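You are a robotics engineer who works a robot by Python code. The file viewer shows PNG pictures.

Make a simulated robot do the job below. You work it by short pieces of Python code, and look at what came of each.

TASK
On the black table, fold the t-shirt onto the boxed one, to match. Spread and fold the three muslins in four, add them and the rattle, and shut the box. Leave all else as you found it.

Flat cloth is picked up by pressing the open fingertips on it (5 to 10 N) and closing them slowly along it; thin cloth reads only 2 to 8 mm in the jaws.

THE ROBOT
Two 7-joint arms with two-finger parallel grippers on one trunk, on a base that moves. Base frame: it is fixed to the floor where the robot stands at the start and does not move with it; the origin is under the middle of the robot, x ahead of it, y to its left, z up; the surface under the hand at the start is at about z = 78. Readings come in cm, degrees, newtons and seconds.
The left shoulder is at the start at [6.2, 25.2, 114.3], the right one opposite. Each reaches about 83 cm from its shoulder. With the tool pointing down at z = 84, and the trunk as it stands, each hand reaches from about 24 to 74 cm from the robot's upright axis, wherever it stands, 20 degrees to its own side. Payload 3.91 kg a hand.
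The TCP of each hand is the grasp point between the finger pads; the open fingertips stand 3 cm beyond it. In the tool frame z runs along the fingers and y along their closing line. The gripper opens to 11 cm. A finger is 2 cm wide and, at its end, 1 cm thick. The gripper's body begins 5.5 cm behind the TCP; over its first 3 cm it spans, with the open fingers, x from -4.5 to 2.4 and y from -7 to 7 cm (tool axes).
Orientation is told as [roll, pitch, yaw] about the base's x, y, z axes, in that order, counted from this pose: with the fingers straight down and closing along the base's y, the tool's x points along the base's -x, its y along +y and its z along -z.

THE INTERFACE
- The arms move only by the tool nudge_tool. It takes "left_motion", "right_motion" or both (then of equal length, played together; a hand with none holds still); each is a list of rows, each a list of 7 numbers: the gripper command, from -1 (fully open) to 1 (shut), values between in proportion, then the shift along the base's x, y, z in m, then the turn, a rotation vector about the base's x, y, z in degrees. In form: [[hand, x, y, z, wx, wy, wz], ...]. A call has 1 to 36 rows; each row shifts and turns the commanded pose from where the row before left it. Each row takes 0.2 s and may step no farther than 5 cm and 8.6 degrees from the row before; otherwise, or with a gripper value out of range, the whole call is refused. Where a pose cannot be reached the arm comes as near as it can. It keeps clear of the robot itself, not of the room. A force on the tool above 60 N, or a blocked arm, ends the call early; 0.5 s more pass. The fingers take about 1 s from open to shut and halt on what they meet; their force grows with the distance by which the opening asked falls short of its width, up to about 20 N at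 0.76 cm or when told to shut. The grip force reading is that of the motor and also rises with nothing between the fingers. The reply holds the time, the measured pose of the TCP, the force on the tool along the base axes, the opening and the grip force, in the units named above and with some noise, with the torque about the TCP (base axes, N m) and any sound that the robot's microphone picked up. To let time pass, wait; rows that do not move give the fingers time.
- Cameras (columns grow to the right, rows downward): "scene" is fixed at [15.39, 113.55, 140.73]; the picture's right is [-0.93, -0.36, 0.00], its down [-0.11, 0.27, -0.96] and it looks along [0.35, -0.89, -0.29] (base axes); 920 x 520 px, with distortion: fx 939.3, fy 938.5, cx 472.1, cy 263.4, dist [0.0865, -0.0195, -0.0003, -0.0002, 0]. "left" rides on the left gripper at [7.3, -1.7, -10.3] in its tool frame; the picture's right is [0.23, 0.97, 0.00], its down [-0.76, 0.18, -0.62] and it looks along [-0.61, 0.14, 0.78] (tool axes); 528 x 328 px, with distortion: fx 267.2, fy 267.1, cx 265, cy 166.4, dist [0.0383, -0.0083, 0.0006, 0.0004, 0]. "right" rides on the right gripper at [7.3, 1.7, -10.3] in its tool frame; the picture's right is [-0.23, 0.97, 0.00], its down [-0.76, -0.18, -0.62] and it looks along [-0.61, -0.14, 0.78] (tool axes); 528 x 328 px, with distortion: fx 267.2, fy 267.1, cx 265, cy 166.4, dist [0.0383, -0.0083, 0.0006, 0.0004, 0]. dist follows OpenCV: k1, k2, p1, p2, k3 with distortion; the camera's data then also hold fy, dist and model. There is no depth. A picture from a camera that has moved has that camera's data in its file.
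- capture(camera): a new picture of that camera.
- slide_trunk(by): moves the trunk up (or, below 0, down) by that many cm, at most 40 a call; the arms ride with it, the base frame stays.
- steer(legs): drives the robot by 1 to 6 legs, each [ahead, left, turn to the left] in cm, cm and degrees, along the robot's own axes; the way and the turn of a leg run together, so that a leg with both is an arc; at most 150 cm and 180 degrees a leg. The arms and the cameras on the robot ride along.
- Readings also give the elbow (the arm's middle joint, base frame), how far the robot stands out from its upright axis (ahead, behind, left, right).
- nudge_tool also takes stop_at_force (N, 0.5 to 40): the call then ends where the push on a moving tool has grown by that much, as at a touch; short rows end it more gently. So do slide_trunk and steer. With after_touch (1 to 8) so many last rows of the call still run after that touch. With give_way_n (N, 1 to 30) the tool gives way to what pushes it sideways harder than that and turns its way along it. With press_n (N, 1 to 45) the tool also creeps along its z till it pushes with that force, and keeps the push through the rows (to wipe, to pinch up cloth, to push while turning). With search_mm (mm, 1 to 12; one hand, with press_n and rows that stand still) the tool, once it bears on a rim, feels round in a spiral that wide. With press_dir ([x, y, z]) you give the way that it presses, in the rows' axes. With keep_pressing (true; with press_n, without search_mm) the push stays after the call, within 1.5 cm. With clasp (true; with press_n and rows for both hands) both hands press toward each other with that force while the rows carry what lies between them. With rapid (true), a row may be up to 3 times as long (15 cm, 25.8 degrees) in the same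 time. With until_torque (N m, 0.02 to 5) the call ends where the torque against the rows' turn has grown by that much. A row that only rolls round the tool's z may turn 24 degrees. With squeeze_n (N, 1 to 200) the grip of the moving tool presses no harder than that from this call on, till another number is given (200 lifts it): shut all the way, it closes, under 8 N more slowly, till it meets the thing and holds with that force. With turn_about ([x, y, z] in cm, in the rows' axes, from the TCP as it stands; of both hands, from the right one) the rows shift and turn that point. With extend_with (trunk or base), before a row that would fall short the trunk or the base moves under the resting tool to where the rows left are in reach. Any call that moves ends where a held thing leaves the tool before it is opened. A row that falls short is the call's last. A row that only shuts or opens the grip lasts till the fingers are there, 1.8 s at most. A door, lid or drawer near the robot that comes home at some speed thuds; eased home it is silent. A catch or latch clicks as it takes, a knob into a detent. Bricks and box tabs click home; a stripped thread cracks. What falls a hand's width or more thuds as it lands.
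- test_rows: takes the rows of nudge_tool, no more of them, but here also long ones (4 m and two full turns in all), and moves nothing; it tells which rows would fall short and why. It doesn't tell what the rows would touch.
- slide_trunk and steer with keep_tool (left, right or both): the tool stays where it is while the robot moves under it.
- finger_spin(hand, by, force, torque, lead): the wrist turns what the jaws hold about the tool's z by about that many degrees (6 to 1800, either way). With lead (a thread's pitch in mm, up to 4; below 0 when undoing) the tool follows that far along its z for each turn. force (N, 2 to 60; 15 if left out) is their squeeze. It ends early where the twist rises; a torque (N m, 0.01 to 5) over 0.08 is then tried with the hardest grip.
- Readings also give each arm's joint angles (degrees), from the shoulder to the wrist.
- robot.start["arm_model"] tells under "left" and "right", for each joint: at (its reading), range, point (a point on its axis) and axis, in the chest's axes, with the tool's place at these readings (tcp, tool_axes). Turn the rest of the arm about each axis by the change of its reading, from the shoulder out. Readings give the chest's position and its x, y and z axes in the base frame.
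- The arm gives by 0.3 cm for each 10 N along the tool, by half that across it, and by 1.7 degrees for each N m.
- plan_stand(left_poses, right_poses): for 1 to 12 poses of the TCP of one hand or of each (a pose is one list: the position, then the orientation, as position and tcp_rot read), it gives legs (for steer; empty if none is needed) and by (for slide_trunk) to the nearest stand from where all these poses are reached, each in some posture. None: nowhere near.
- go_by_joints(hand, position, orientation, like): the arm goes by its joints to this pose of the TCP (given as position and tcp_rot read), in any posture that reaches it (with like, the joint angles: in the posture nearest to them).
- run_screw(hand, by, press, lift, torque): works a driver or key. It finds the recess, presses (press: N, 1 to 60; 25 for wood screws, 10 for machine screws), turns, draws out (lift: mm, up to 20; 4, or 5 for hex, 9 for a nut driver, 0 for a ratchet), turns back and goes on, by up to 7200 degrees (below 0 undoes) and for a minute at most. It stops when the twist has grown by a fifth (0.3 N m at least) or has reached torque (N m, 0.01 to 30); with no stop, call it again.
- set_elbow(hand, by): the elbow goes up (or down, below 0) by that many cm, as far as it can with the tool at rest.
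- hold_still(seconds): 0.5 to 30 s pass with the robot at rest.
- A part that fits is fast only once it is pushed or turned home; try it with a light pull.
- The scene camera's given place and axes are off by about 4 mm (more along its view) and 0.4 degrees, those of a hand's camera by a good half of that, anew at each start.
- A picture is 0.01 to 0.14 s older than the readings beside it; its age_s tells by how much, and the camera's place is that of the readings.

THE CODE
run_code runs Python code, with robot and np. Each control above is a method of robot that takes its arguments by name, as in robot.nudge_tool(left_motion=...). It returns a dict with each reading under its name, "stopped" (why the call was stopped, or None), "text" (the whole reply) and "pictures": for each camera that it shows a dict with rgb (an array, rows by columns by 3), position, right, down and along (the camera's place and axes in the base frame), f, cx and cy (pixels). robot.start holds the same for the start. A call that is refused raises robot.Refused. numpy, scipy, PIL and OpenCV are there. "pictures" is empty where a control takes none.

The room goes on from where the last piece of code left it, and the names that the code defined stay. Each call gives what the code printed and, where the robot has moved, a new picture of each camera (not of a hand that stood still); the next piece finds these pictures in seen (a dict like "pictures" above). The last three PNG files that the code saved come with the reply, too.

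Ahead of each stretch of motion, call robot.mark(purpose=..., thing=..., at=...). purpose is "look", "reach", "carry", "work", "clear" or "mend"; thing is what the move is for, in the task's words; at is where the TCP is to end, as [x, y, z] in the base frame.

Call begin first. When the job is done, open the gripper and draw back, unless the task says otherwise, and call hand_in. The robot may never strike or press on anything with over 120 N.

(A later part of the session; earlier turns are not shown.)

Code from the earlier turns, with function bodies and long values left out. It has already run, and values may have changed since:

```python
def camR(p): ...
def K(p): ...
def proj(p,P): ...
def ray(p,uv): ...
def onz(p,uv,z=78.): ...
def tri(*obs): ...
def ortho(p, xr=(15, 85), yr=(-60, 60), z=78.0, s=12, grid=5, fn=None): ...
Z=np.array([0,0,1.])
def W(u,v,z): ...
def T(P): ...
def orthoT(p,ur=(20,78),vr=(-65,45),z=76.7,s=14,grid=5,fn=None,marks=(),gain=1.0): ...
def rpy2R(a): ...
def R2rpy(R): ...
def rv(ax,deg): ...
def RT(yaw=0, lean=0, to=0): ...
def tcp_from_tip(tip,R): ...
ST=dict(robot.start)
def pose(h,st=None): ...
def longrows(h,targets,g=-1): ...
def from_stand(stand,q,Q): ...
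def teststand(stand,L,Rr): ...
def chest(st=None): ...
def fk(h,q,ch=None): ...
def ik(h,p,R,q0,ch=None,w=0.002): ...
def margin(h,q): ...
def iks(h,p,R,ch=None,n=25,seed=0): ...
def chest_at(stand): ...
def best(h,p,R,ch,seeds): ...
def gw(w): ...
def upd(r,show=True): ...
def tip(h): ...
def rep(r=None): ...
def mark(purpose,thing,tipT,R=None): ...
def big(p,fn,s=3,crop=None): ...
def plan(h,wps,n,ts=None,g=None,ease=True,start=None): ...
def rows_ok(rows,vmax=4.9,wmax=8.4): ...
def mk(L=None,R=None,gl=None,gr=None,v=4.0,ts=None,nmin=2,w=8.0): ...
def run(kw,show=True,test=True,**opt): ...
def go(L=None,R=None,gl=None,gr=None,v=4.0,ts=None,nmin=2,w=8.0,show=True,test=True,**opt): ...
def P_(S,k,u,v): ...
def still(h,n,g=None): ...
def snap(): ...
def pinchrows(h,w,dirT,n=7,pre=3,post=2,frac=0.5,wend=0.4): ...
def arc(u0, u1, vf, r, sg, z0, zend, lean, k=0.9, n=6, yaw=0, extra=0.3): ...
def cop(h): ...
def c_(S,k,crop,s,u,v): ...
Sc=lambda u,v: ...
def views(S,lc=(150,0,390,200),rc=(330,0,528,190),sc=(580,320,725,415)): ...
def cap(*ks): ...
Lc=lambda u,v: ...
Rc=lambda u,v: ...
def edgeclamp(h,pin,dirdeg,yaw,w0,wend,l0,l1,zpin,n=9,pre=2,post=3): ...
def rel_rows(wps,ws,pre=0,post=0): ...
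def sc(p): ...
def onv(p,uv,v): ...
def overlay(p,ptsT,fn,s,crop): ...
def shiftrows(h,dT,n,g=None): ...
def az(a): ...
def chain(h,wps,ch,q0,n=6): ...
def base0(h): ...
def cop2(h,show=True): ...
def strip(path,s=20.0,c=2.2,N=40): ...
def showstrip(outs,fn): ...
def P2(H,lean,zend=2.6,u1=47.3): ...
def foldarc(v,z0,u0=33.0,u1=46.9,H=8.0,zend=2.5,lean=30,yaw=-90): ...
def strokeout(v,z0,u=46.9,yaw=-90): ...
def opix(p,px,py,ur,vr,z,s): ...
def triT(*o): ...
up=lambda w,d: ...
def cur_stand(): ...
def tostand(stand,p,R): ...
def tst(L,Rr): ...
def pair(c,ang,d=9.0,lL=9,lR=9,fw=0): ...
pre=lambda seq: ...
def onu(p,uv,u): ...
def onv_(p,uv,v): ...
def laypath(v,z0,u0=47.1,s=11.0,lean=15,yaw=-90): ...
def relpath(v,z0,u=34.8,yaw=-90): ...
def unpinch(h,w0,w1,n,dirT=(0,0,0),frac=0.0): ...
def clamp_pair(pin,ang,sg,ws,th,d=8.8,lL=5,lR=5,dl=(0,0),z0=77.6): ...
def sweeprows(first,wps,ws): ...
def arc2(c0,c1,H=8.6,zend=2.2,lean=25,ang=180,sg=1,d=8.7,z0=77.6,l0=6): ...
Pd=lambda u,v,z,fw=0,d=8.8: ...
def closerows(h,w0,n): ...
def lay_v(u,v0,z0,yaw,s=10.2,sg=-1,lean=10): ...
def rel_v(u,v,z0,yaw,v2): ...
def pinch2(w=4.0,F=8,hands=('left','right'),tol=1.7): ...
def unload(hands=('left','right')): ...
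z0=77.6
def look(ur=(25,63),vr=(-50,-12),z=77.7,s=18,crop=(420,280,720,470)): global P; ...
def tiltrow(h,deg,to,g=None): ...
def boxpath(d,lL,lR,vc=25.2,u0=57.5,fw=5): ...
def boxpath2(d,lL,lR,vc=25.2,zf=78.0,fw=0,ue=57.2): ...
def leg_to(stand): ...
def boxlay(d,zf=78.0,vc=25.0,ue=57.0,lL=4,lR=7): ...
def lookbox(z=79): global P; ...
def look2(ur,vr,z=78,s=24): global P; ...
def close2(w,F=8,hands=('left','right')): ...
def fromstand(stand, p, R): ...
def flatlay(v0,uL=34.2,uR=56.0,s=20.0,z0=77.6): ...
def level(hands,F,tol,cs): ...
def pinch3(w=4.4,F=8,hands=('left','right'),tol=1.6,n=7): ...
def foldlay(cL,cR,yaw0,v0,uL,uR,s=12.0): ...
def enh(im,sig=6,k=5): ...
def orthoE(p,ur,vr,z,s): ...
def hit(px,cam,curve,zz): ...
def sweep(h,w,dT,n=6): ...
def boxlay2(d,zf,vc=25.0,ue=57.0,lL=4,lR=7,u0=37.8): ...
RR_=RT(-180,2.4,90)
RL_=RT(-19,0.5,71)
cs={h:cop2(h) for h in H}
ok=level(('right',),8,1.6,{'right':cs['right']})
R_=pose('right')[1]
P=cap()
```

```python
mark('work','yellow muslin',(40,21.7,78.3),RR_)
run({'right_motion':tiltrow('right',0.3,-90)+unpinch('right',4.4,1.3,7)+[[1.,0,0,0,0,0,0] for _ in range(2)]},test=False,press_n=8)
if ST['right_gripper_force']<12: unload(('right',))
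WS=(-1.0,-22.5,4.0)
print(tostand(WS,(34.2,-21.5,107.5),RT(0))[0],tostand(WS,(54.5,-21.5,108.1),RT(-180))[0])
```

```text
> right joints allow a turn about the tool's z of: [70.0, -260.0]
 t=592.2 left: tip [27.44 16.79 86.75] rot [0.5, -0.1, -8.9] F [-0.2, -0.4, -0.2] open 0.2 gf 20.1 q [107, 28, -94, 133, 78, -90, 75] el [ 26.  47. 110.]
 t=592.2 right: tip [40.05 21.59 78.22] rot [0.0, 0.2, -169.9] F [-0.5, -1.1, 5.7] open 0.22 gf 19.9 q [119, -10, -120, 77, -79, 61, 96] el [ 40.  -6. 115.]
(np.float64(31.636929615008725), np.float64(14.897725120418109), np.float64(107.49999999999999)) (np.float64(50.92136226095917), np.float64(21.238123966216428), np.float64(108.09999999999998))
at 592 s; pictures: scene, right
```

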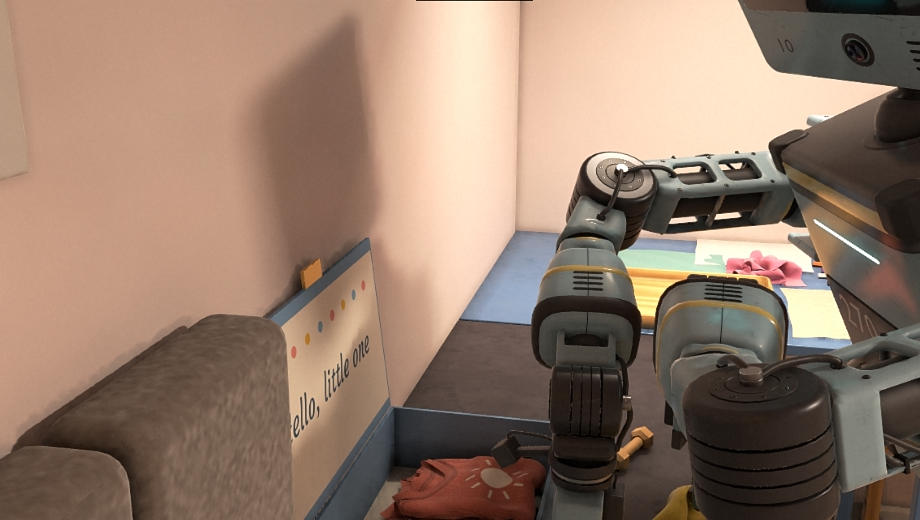

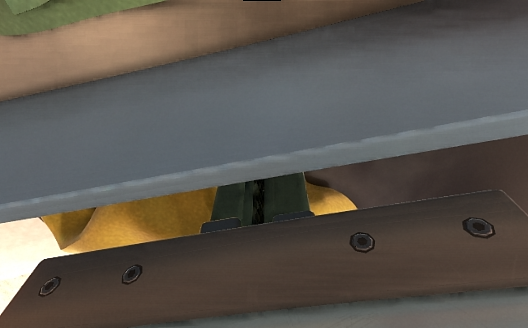

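```python
eL=tostand(WS,(34.2,-21.5,107.5),RT(0)); eR=tostand(WS,(54.5,-21.5,108.1),RT(-180))
L=[((26.5,16.2,92),RT(-8)),((26.8,15.4,101.5),RT(7)),eL]
Rr=[((40.2,21.2,90.5),RT(-178)),((44.2,20.8,102),RT(-170)),eR]
print(tst(L,Rr))
mark('work','yellow muslin',eR[0],eR[1])
go(L,Rr,v=3.0,ts=[.36,.72,1])
P=cap(); big(P['scene'],'s.png',3,(330,150,760,520)); big(P['left'],'l.png',2); big(P['right'],'r.png',2)
```

```text
every row is in reach
  > left joints allow a turn about the tool's z of: [280.0, -90.0]
  > right joints allow a turn about the tool's z of: [60.0, -220.0]
 t=595.8 left: tip [ 31.69  14.91 107.45] rot [0.0, 0.0, 27.9] F [0.0, 0.0, -0.1] open 0.2 gf 20.0 q [129, 23, -76, 118, 110, -100, 105] el [ 27.  45. 123.]
 t=595.8 right: tip [ 50.9   21.19 107.81] rot [0.2, -0.3, -152.0] F [-1.1, -0.3, -0.5] open 0.2 gf 19.8 q [137, -9, -100, 49, -65, 94, 52] el [ 38.  -6. 126.]
at 596 s; pictures: scene, right, left, s.png, l.png, r.png
```

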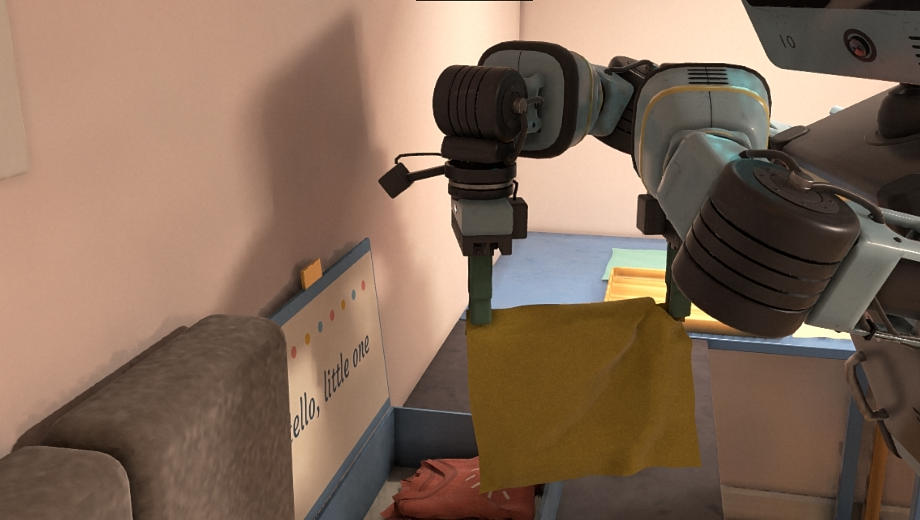

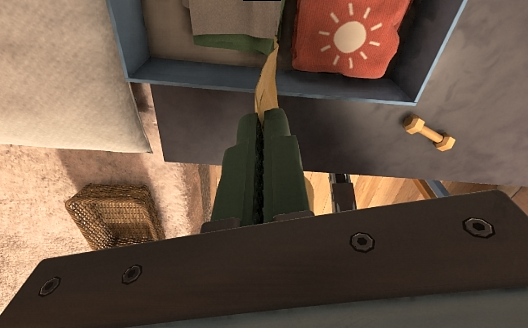

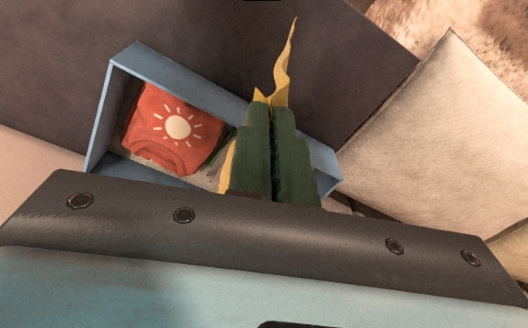

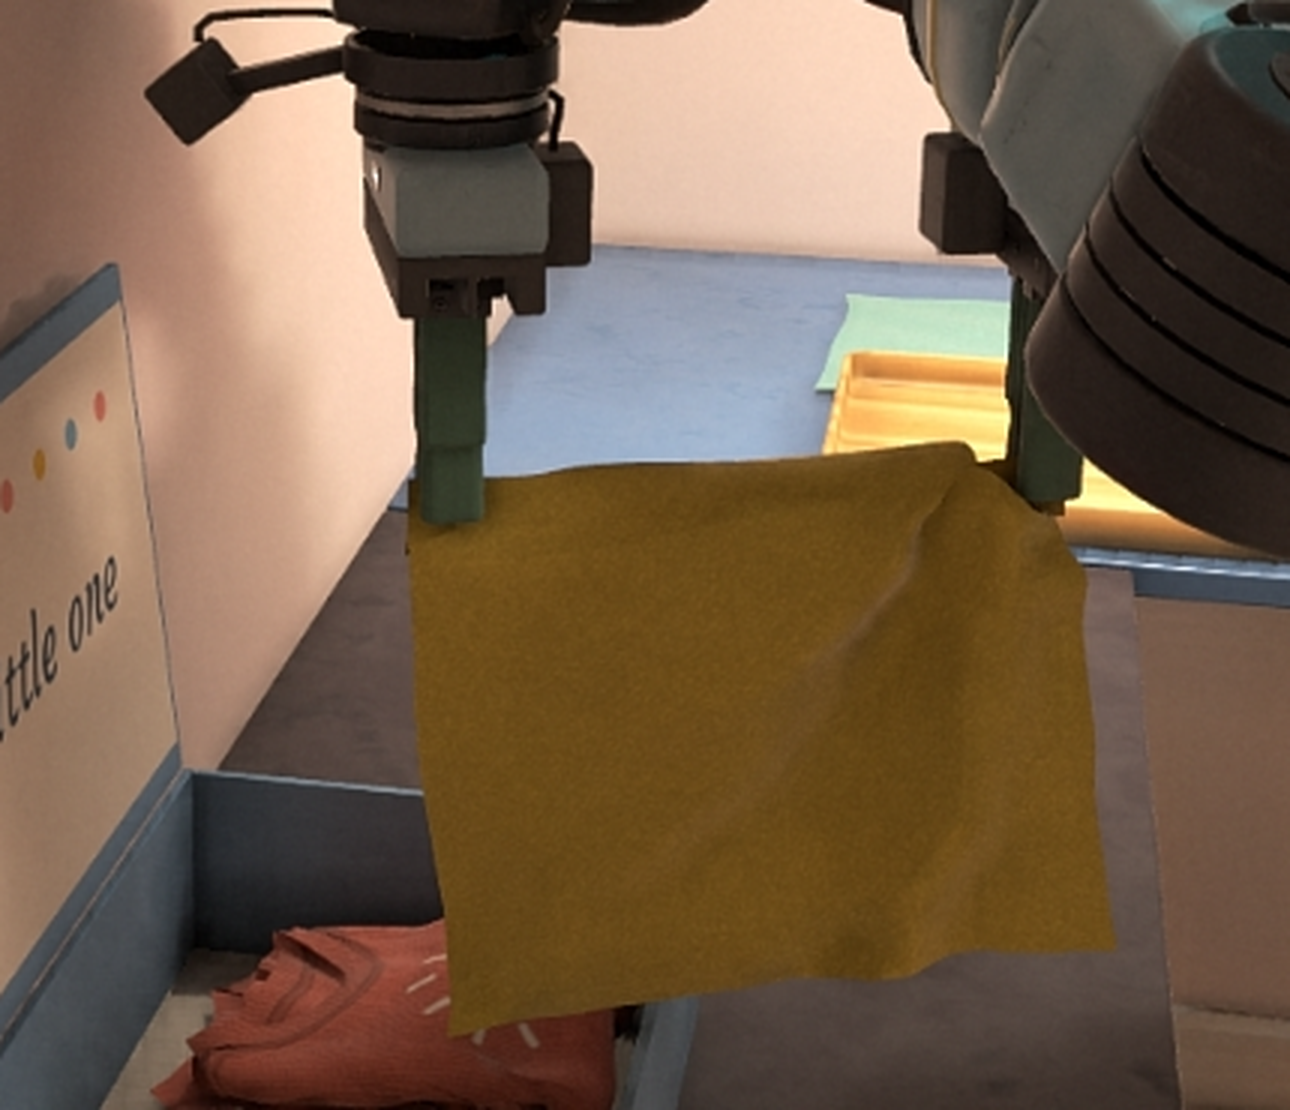

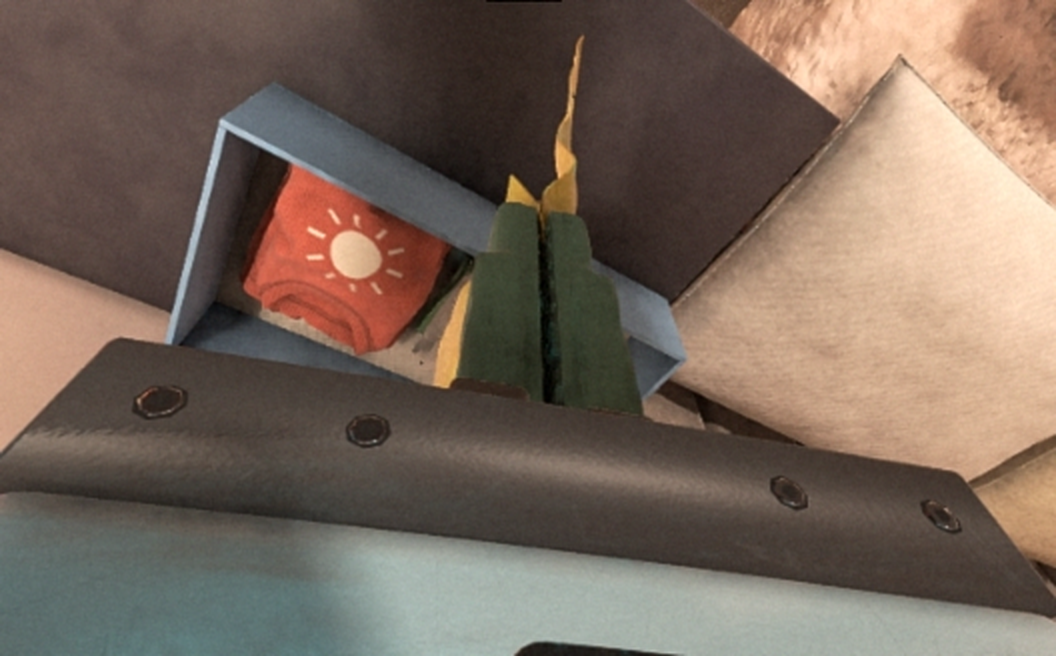

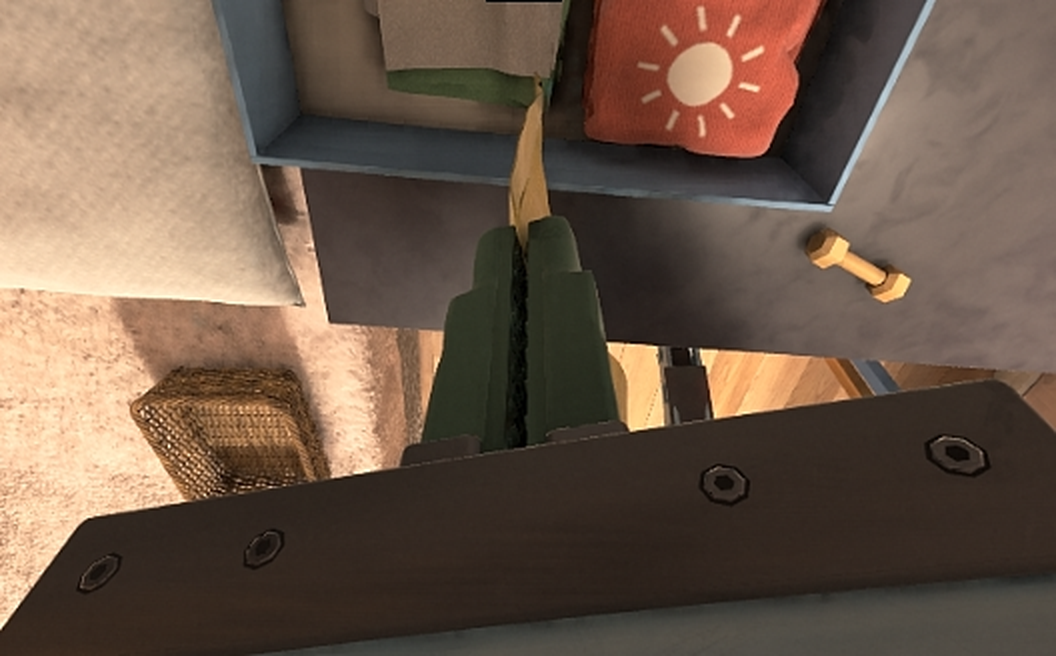

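```python
def onplane(p,uv,a,b):
    a=W(*a); b=W(*b); n=np.cross(b-a,Z); d=ray(p,uv); X=p['position']+d*((a-p['position'])@n)/(d@n); return T(X).round(1)
a,b=tip('left'),tip('right')
for q in [(450,1035),(1115,948),(408,482),(408,552),(960,445),(1063,512),(452,522),(1055,502)]:
    print(q,onplane(P['scene'],(330+q[0]/3,150+q[1]/3),a,b))
mark('carry','yellow muslin',(54.5,-21.5,108.1),RT(-180))
upd(robot.steer(legs=[leg_to(WS)]))
print(cur_stand())
P=cap(); big(P['scene'],'s.png',5,(480,180,760,440)); big(P['left'],'l.png',2); big(P['right'],'r.png',2)
```

```text
(450, 1035) [51.5 21.4 87.3]
(1115, 948) [28.4 13.8 89.3]
(408, 482) [ 52.9  21.8 108.3]
(408, 552) [ 52.9  21.8 105.8]
(960, 445) [ 34.9  15.9 108.9]
(1063, 512) [ 31.2  14.8 106.3]
(452, 522) [ 51.5  21.4 106.8]
(1055, 502) [ 31.5  14.9 106.7]
 t=599.2 left: tip [ 34.34 -21.41 107.43] rot [0.0, 0.0, 9.9] F [-0.5, -0.2, -0.2] open 0.2 gf 20.5 q [129, 23, -76, 118, 110, -100, 105] el [ 39.   8. 123.]
 t=599.2 right: tip [ 54.54 -21.36 107.77] rot [0.3, -0.3, -169.5] F [-1.0, 0.2, -0.4] open 0.2 gf 19.8 q [137, -9, -100, 50, -65, 94, 51] el [ 34. -44. 126.]
(np.float64(-0.9033722660447218), np.float64(-23.033054911342983), 3.8)
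at 600 s; pictures: scene, right, left, s.png, l.png, r.png
```

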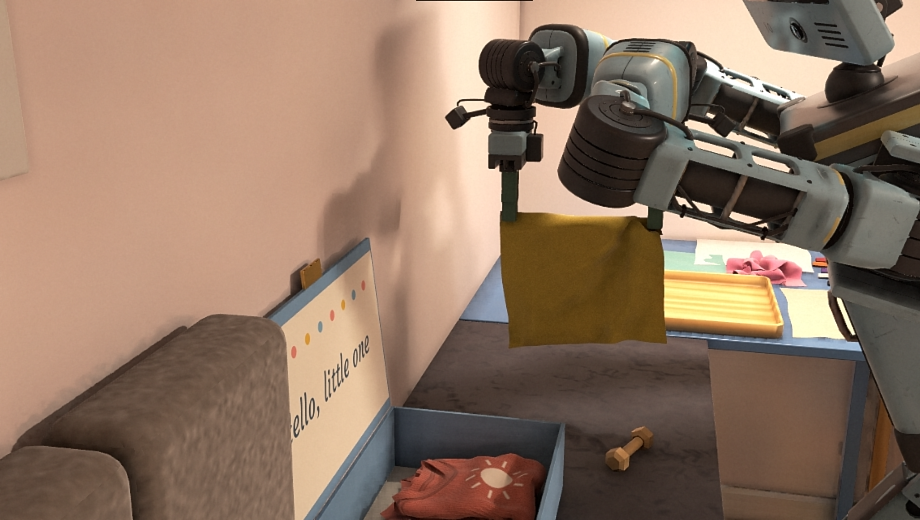

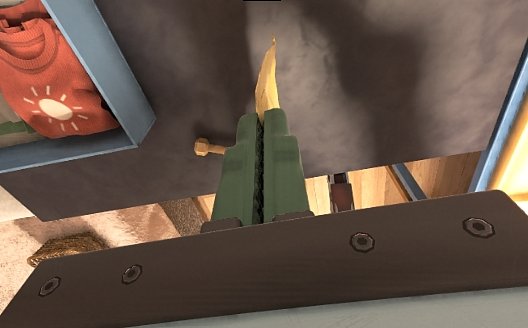

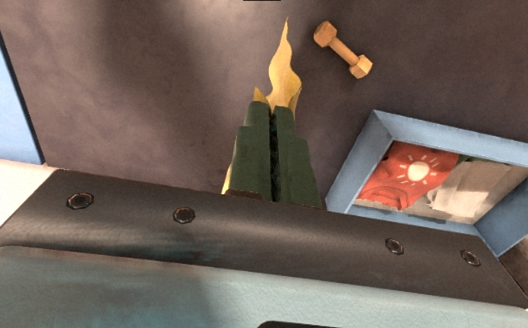

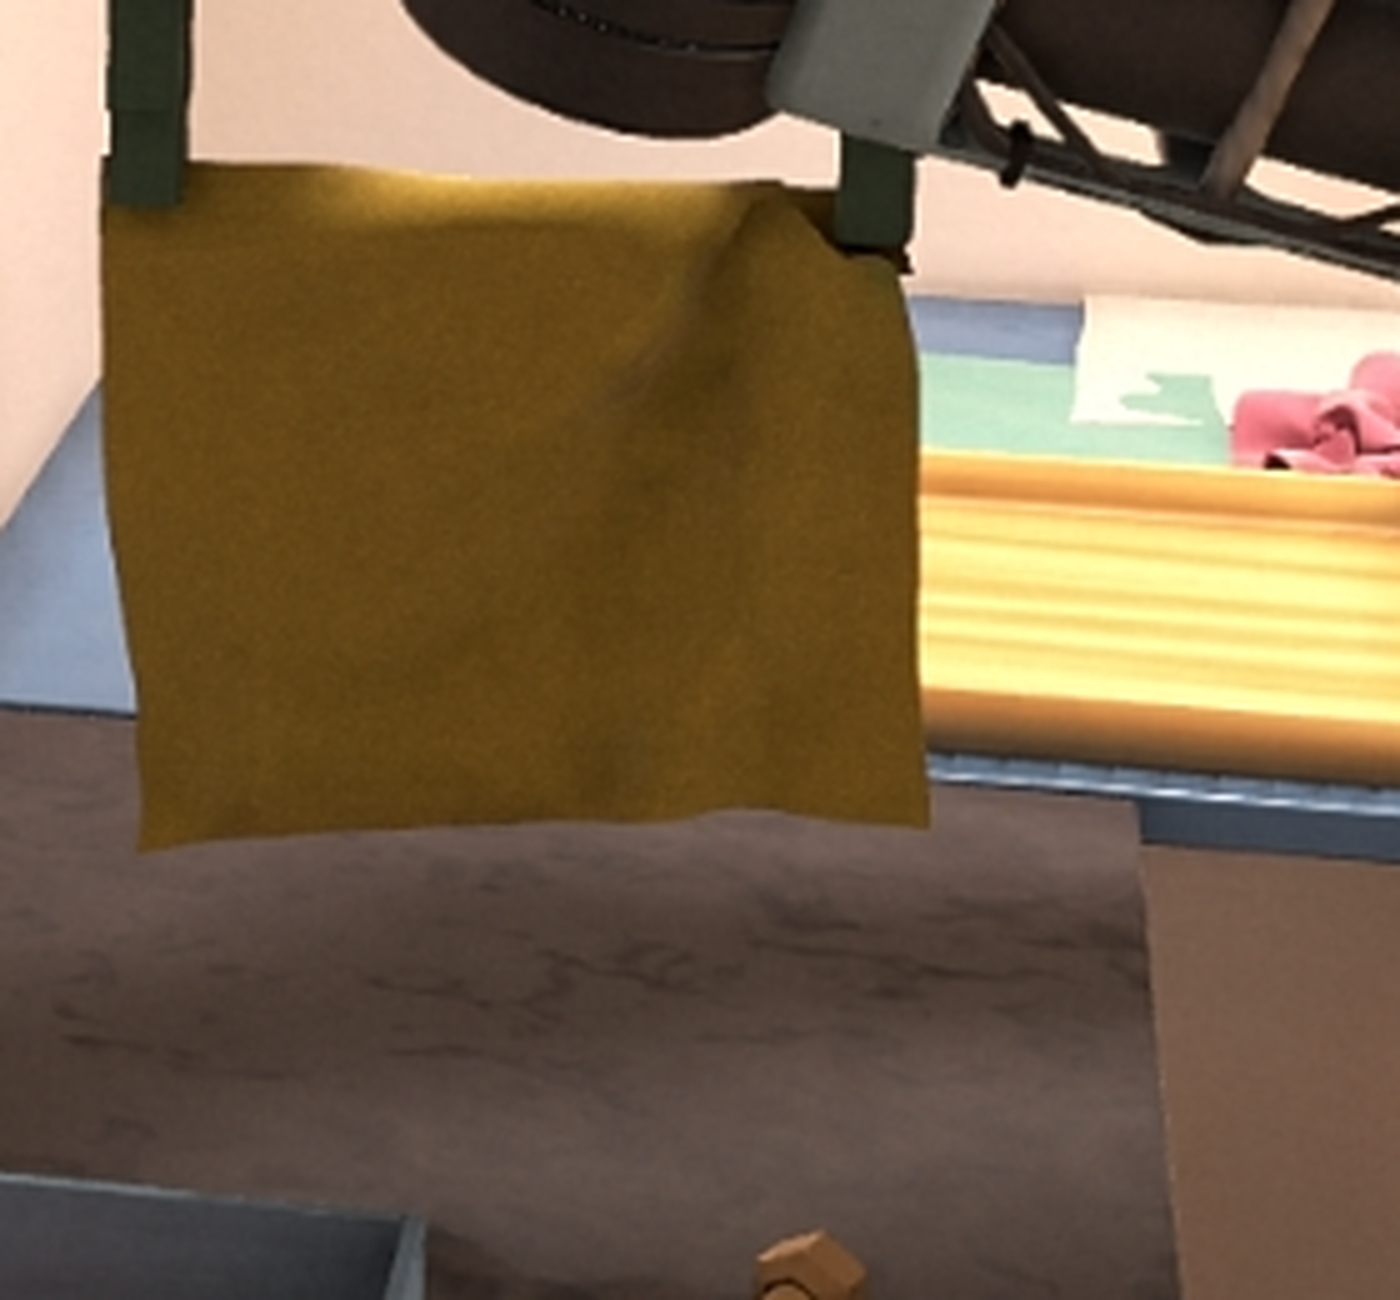

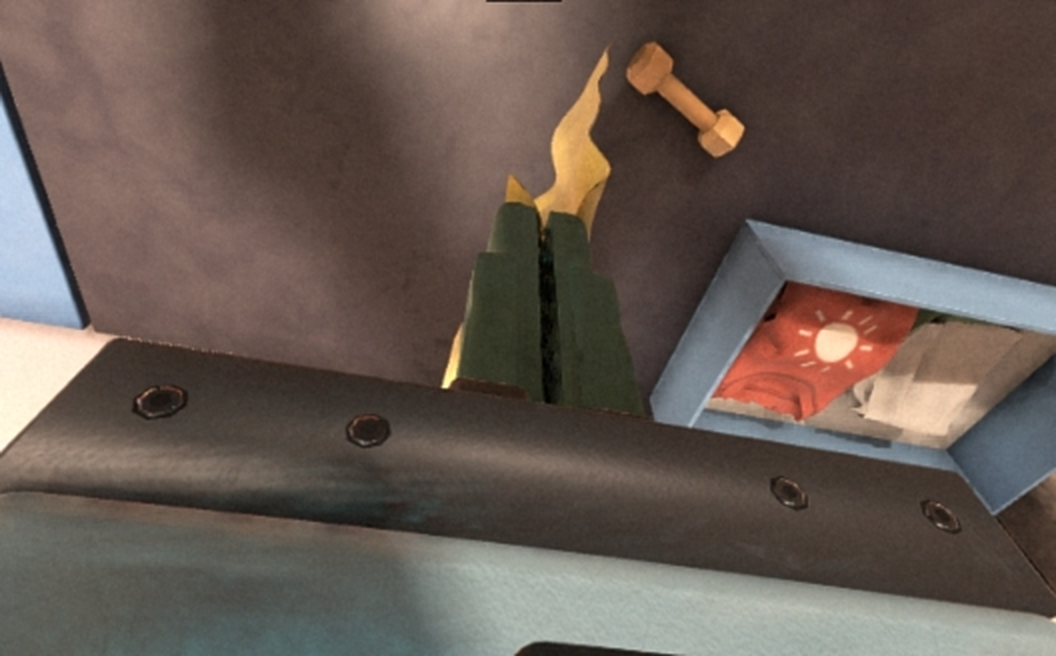

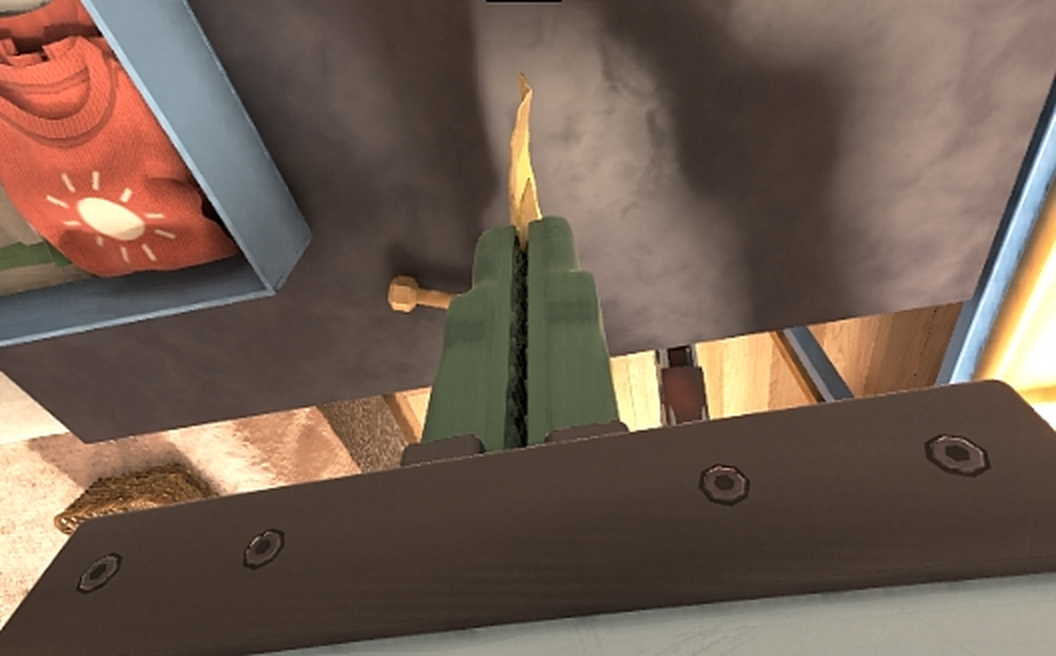

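```python
v0=-18.6; s=19.3
path=[(v0,s+1.2,0),(v0-2.2,s-2.4,1),(v0-10,s-9.8,4),(v0-16.2,3.8,6),(v0-19.3,1.6,3),(v0-21.0,0.8,1.0)]
L=[((33.9,v,z0+h),RT(0,l,90)) for v,h,l in path]; Rr=[((55.2,v,z0+h+0.6),RT(-180,l,90)) for v,h,l in path]
print(z0,tst(L+[((33.9,v0-23,77.7),RT(0))],Rr+[((55.2,v0-23,78.3),RT(-180))]))
mark('work','yellow muslin',Rr[-1][0],Rr[-1][1])
go(L,Rr,v=2.8)
look((25,63),(-50,-12),77.7,18)
```

```text
77.6 every row is in reach
  > left joints allow a turn about the tool's z of: [270.0, -70.0]
  > right joints allow a turn about the tool's z of: [120.0, -220.0]
 t=605.6 left: tip [ 33.89 -39.77  78.45] rot [1.0, -0.2, 9.9] F [-0.3, -0.3, 0.9] open 0.22 gf 19.8 q [102, -9, -101, 86, 77, -82, 104] el [ 38. -10. 106.]
 t=605.6 right: tip [ 55.17 -39.72  79.05] rot [-0.8, 0.0, -169.8] F [-0.6, 0.2, -0.1] open 0.22 gf 19.5 q [112, 19, -108, 74, -88, 70, 49] el [ 34. -60. 111.]
at 606 s; pictures: scene, right, left, s.png, o.png
```

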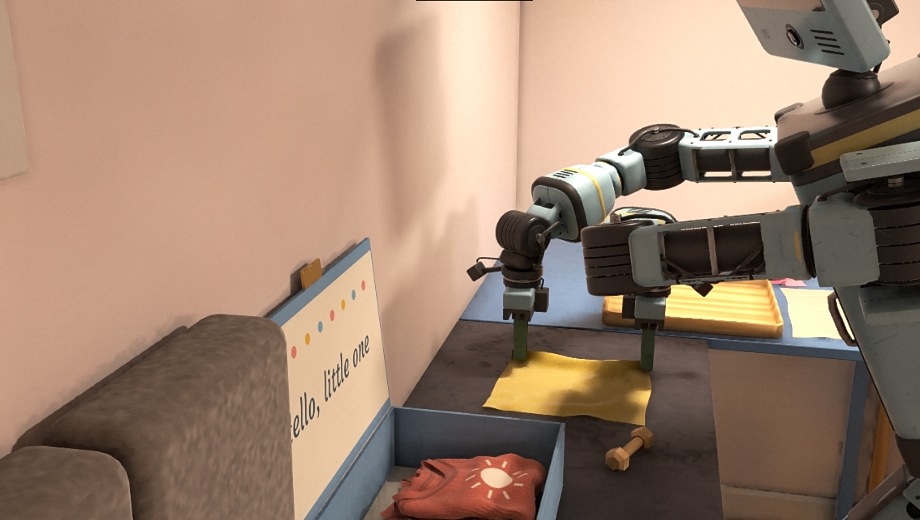

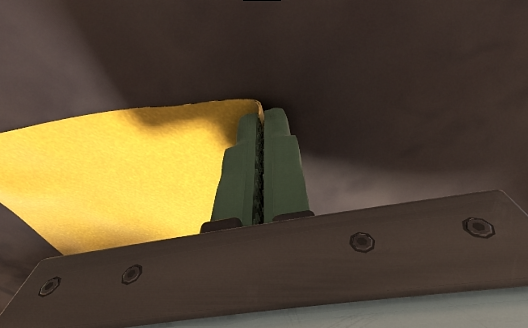

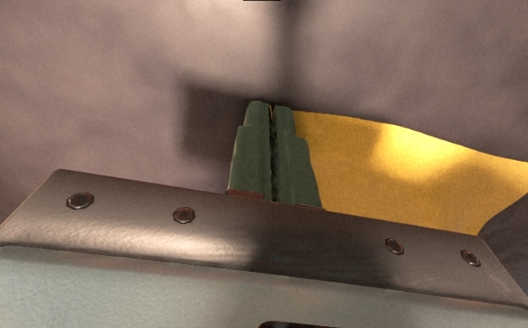

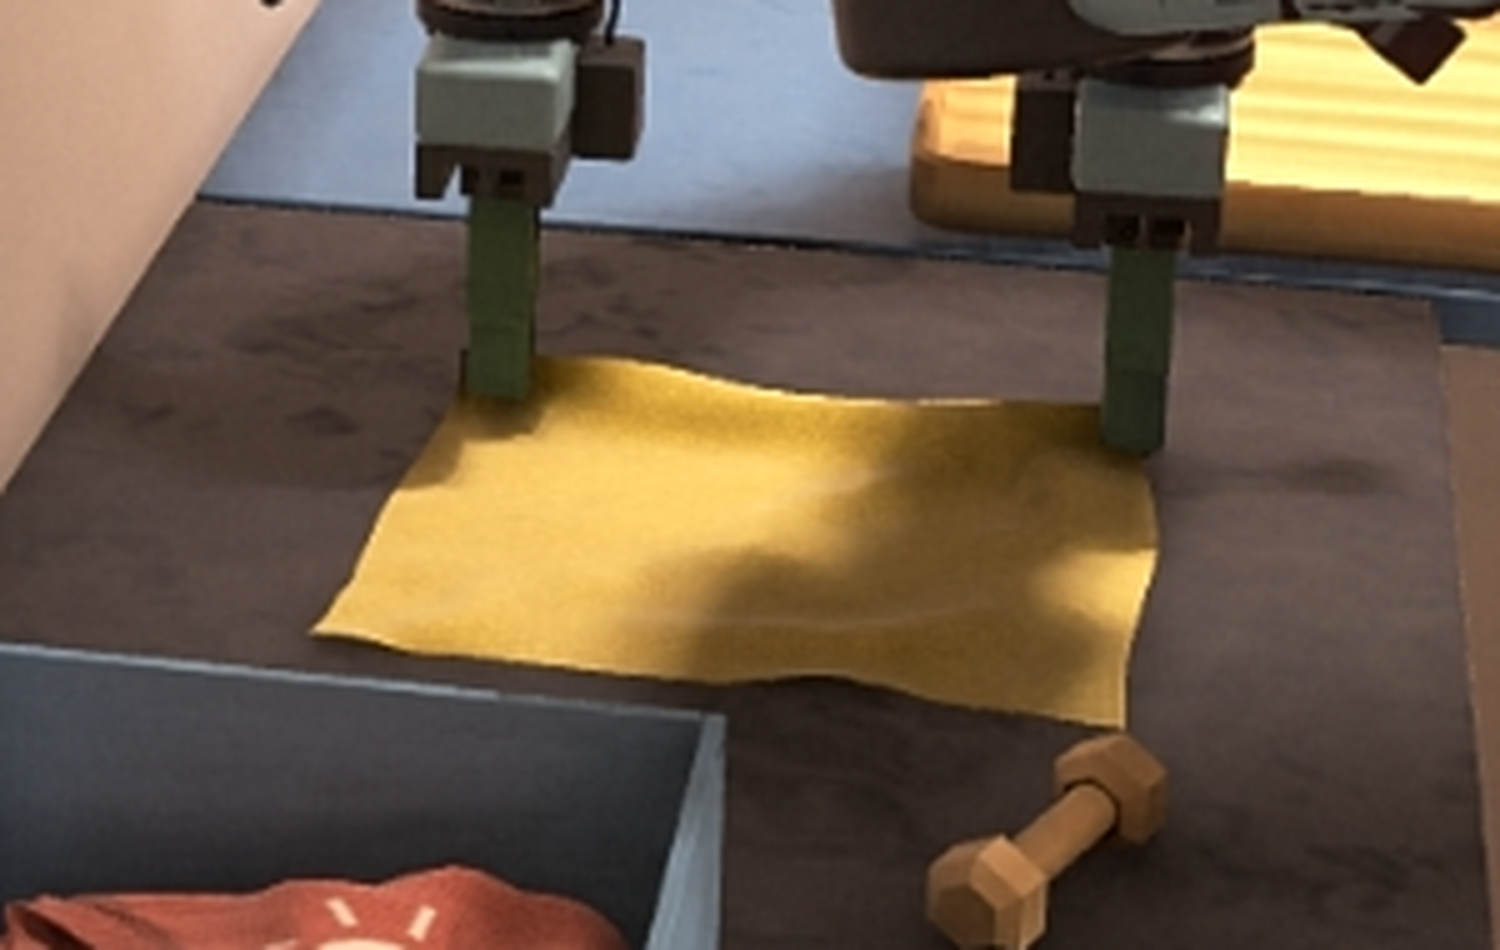

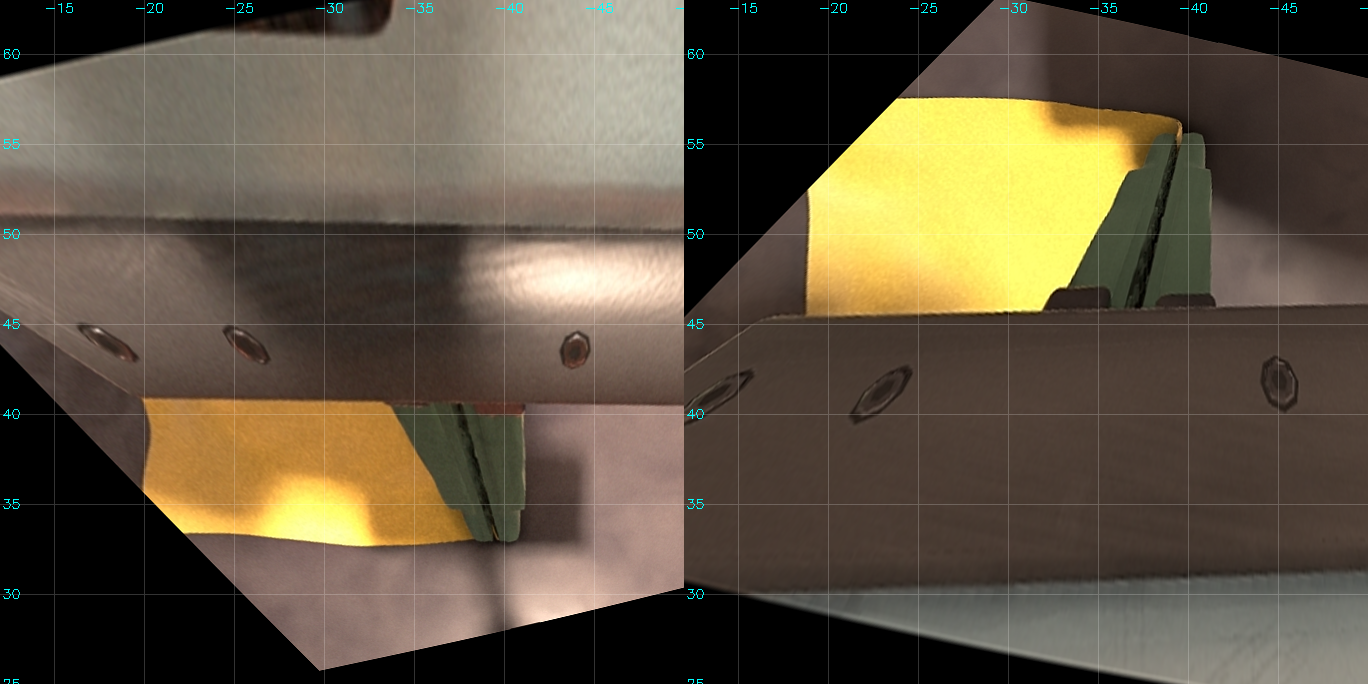

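```python
big(P['left'],'l.png',12,(215,70,335,160)); big(P['right'],'r.png',12,(210,75,330,165))
```

```text
at 606 s; pictures: l.png, r.png
```

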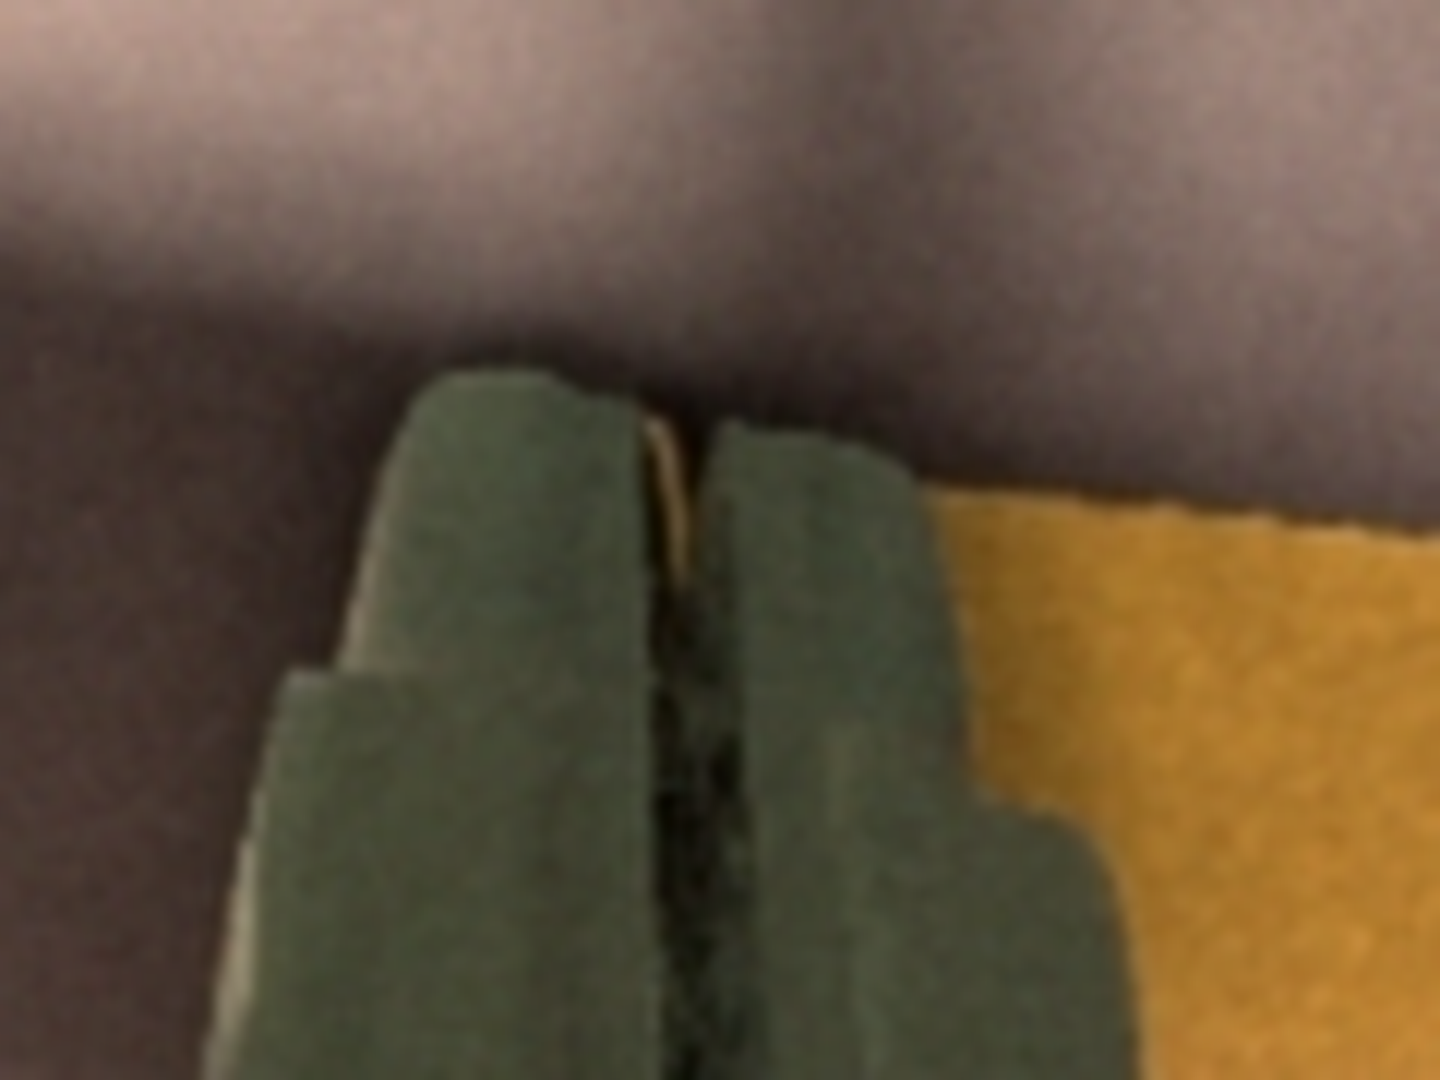

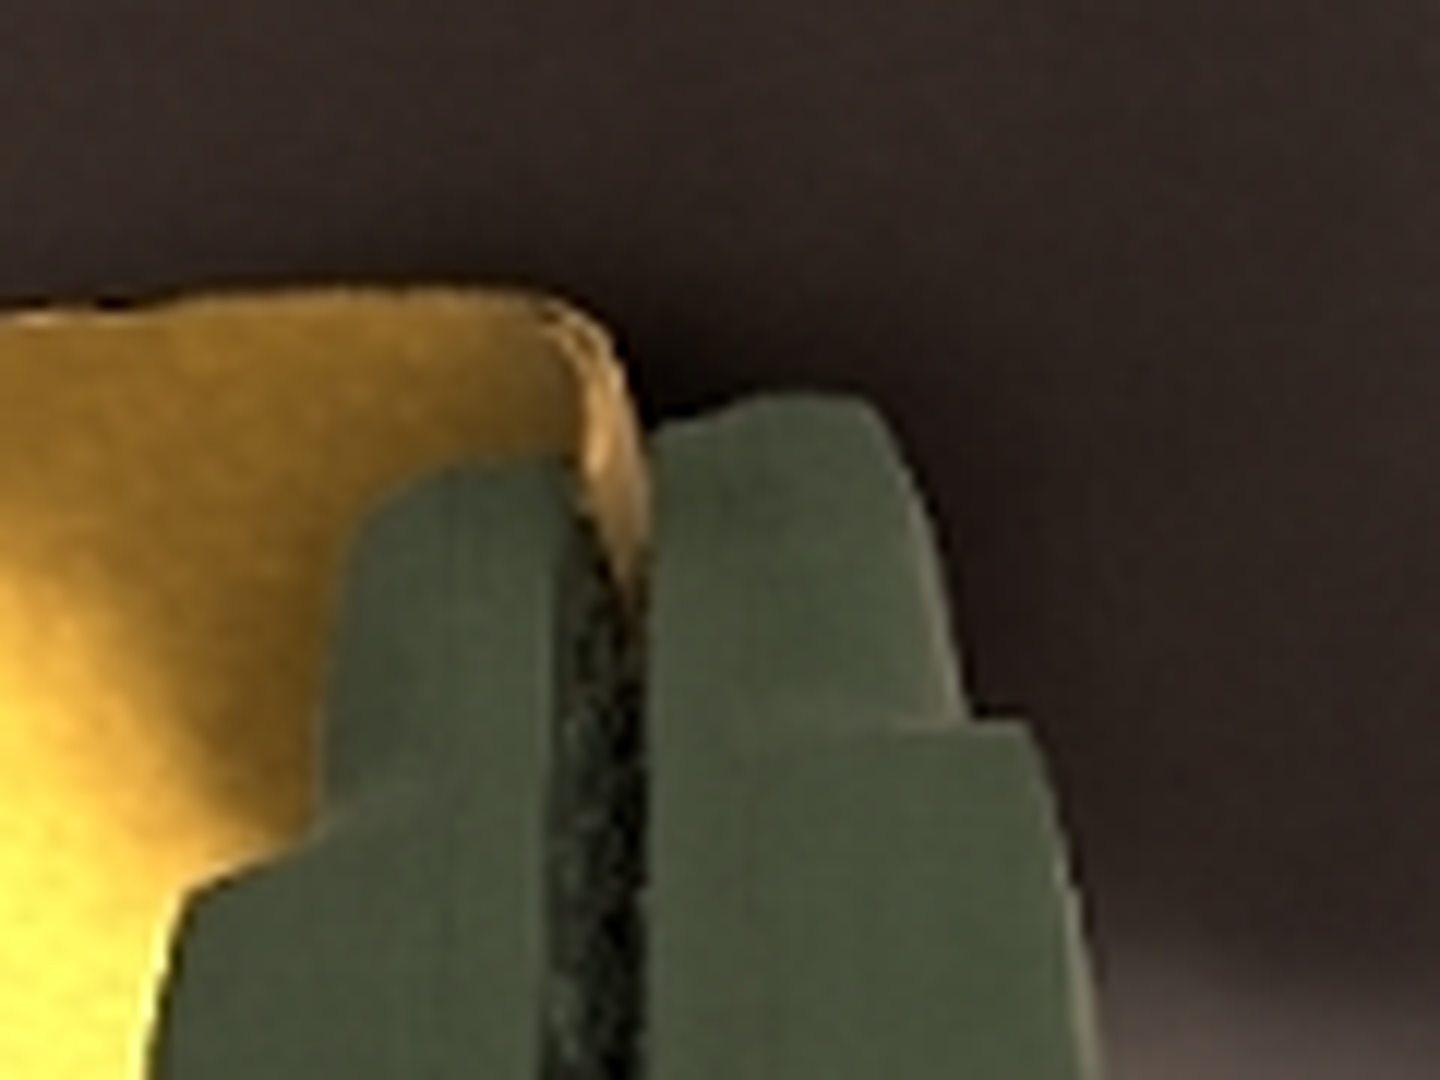

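```python
path=[(-40.2,2.2,-6),(-39.7,1.2,-4),(-38.9,0.55,1.0)]
L=[((33.9,v,z0+h),RT(0,l,90)) for v,h,l in path]; Rr=[((55.2,v,z0+h+0.6),RT(-180,l,90)) for v,h,l in path]
mark('mend','yellow muslin',Rr[-1][0],Rr[-1][1])
go(L,Rr,ts=[.4,.7,1],nmin=7)
P=cap(); big(P['left'],'l.png',8,(195,60,355,180)); big(P['right'],'r.png',8,(190,65,350,185))
```

```text
> left joints allow a turn about the tool's z of: [270.0, -70.0]
  > right joints allow a turn about the tool's z of: [120.0, -220.0]
 t=607.5 left: tip [ 33.88 -38.88  78.17] rot [0.9, 0.1, 10.1] F [-0.1, -0.2, 0.1] open 0.2 gf 19.5 q [102, -8, -101, 88, 76, -82, 104] el [ 38.  -9. 106.]
 t=607.5 right: tip [ 55.19 -38.89  78.71] rot [-1.4, 0.1, -170.1] F [-0.5, -0.3, -0.6] open 0.2 gf 20.2 q [111, 18, -107, 73, -88, 70, 50] el [ 34. -60. 111.]
at 607 s; pictures: scene, right, left, l.png, r.png
```

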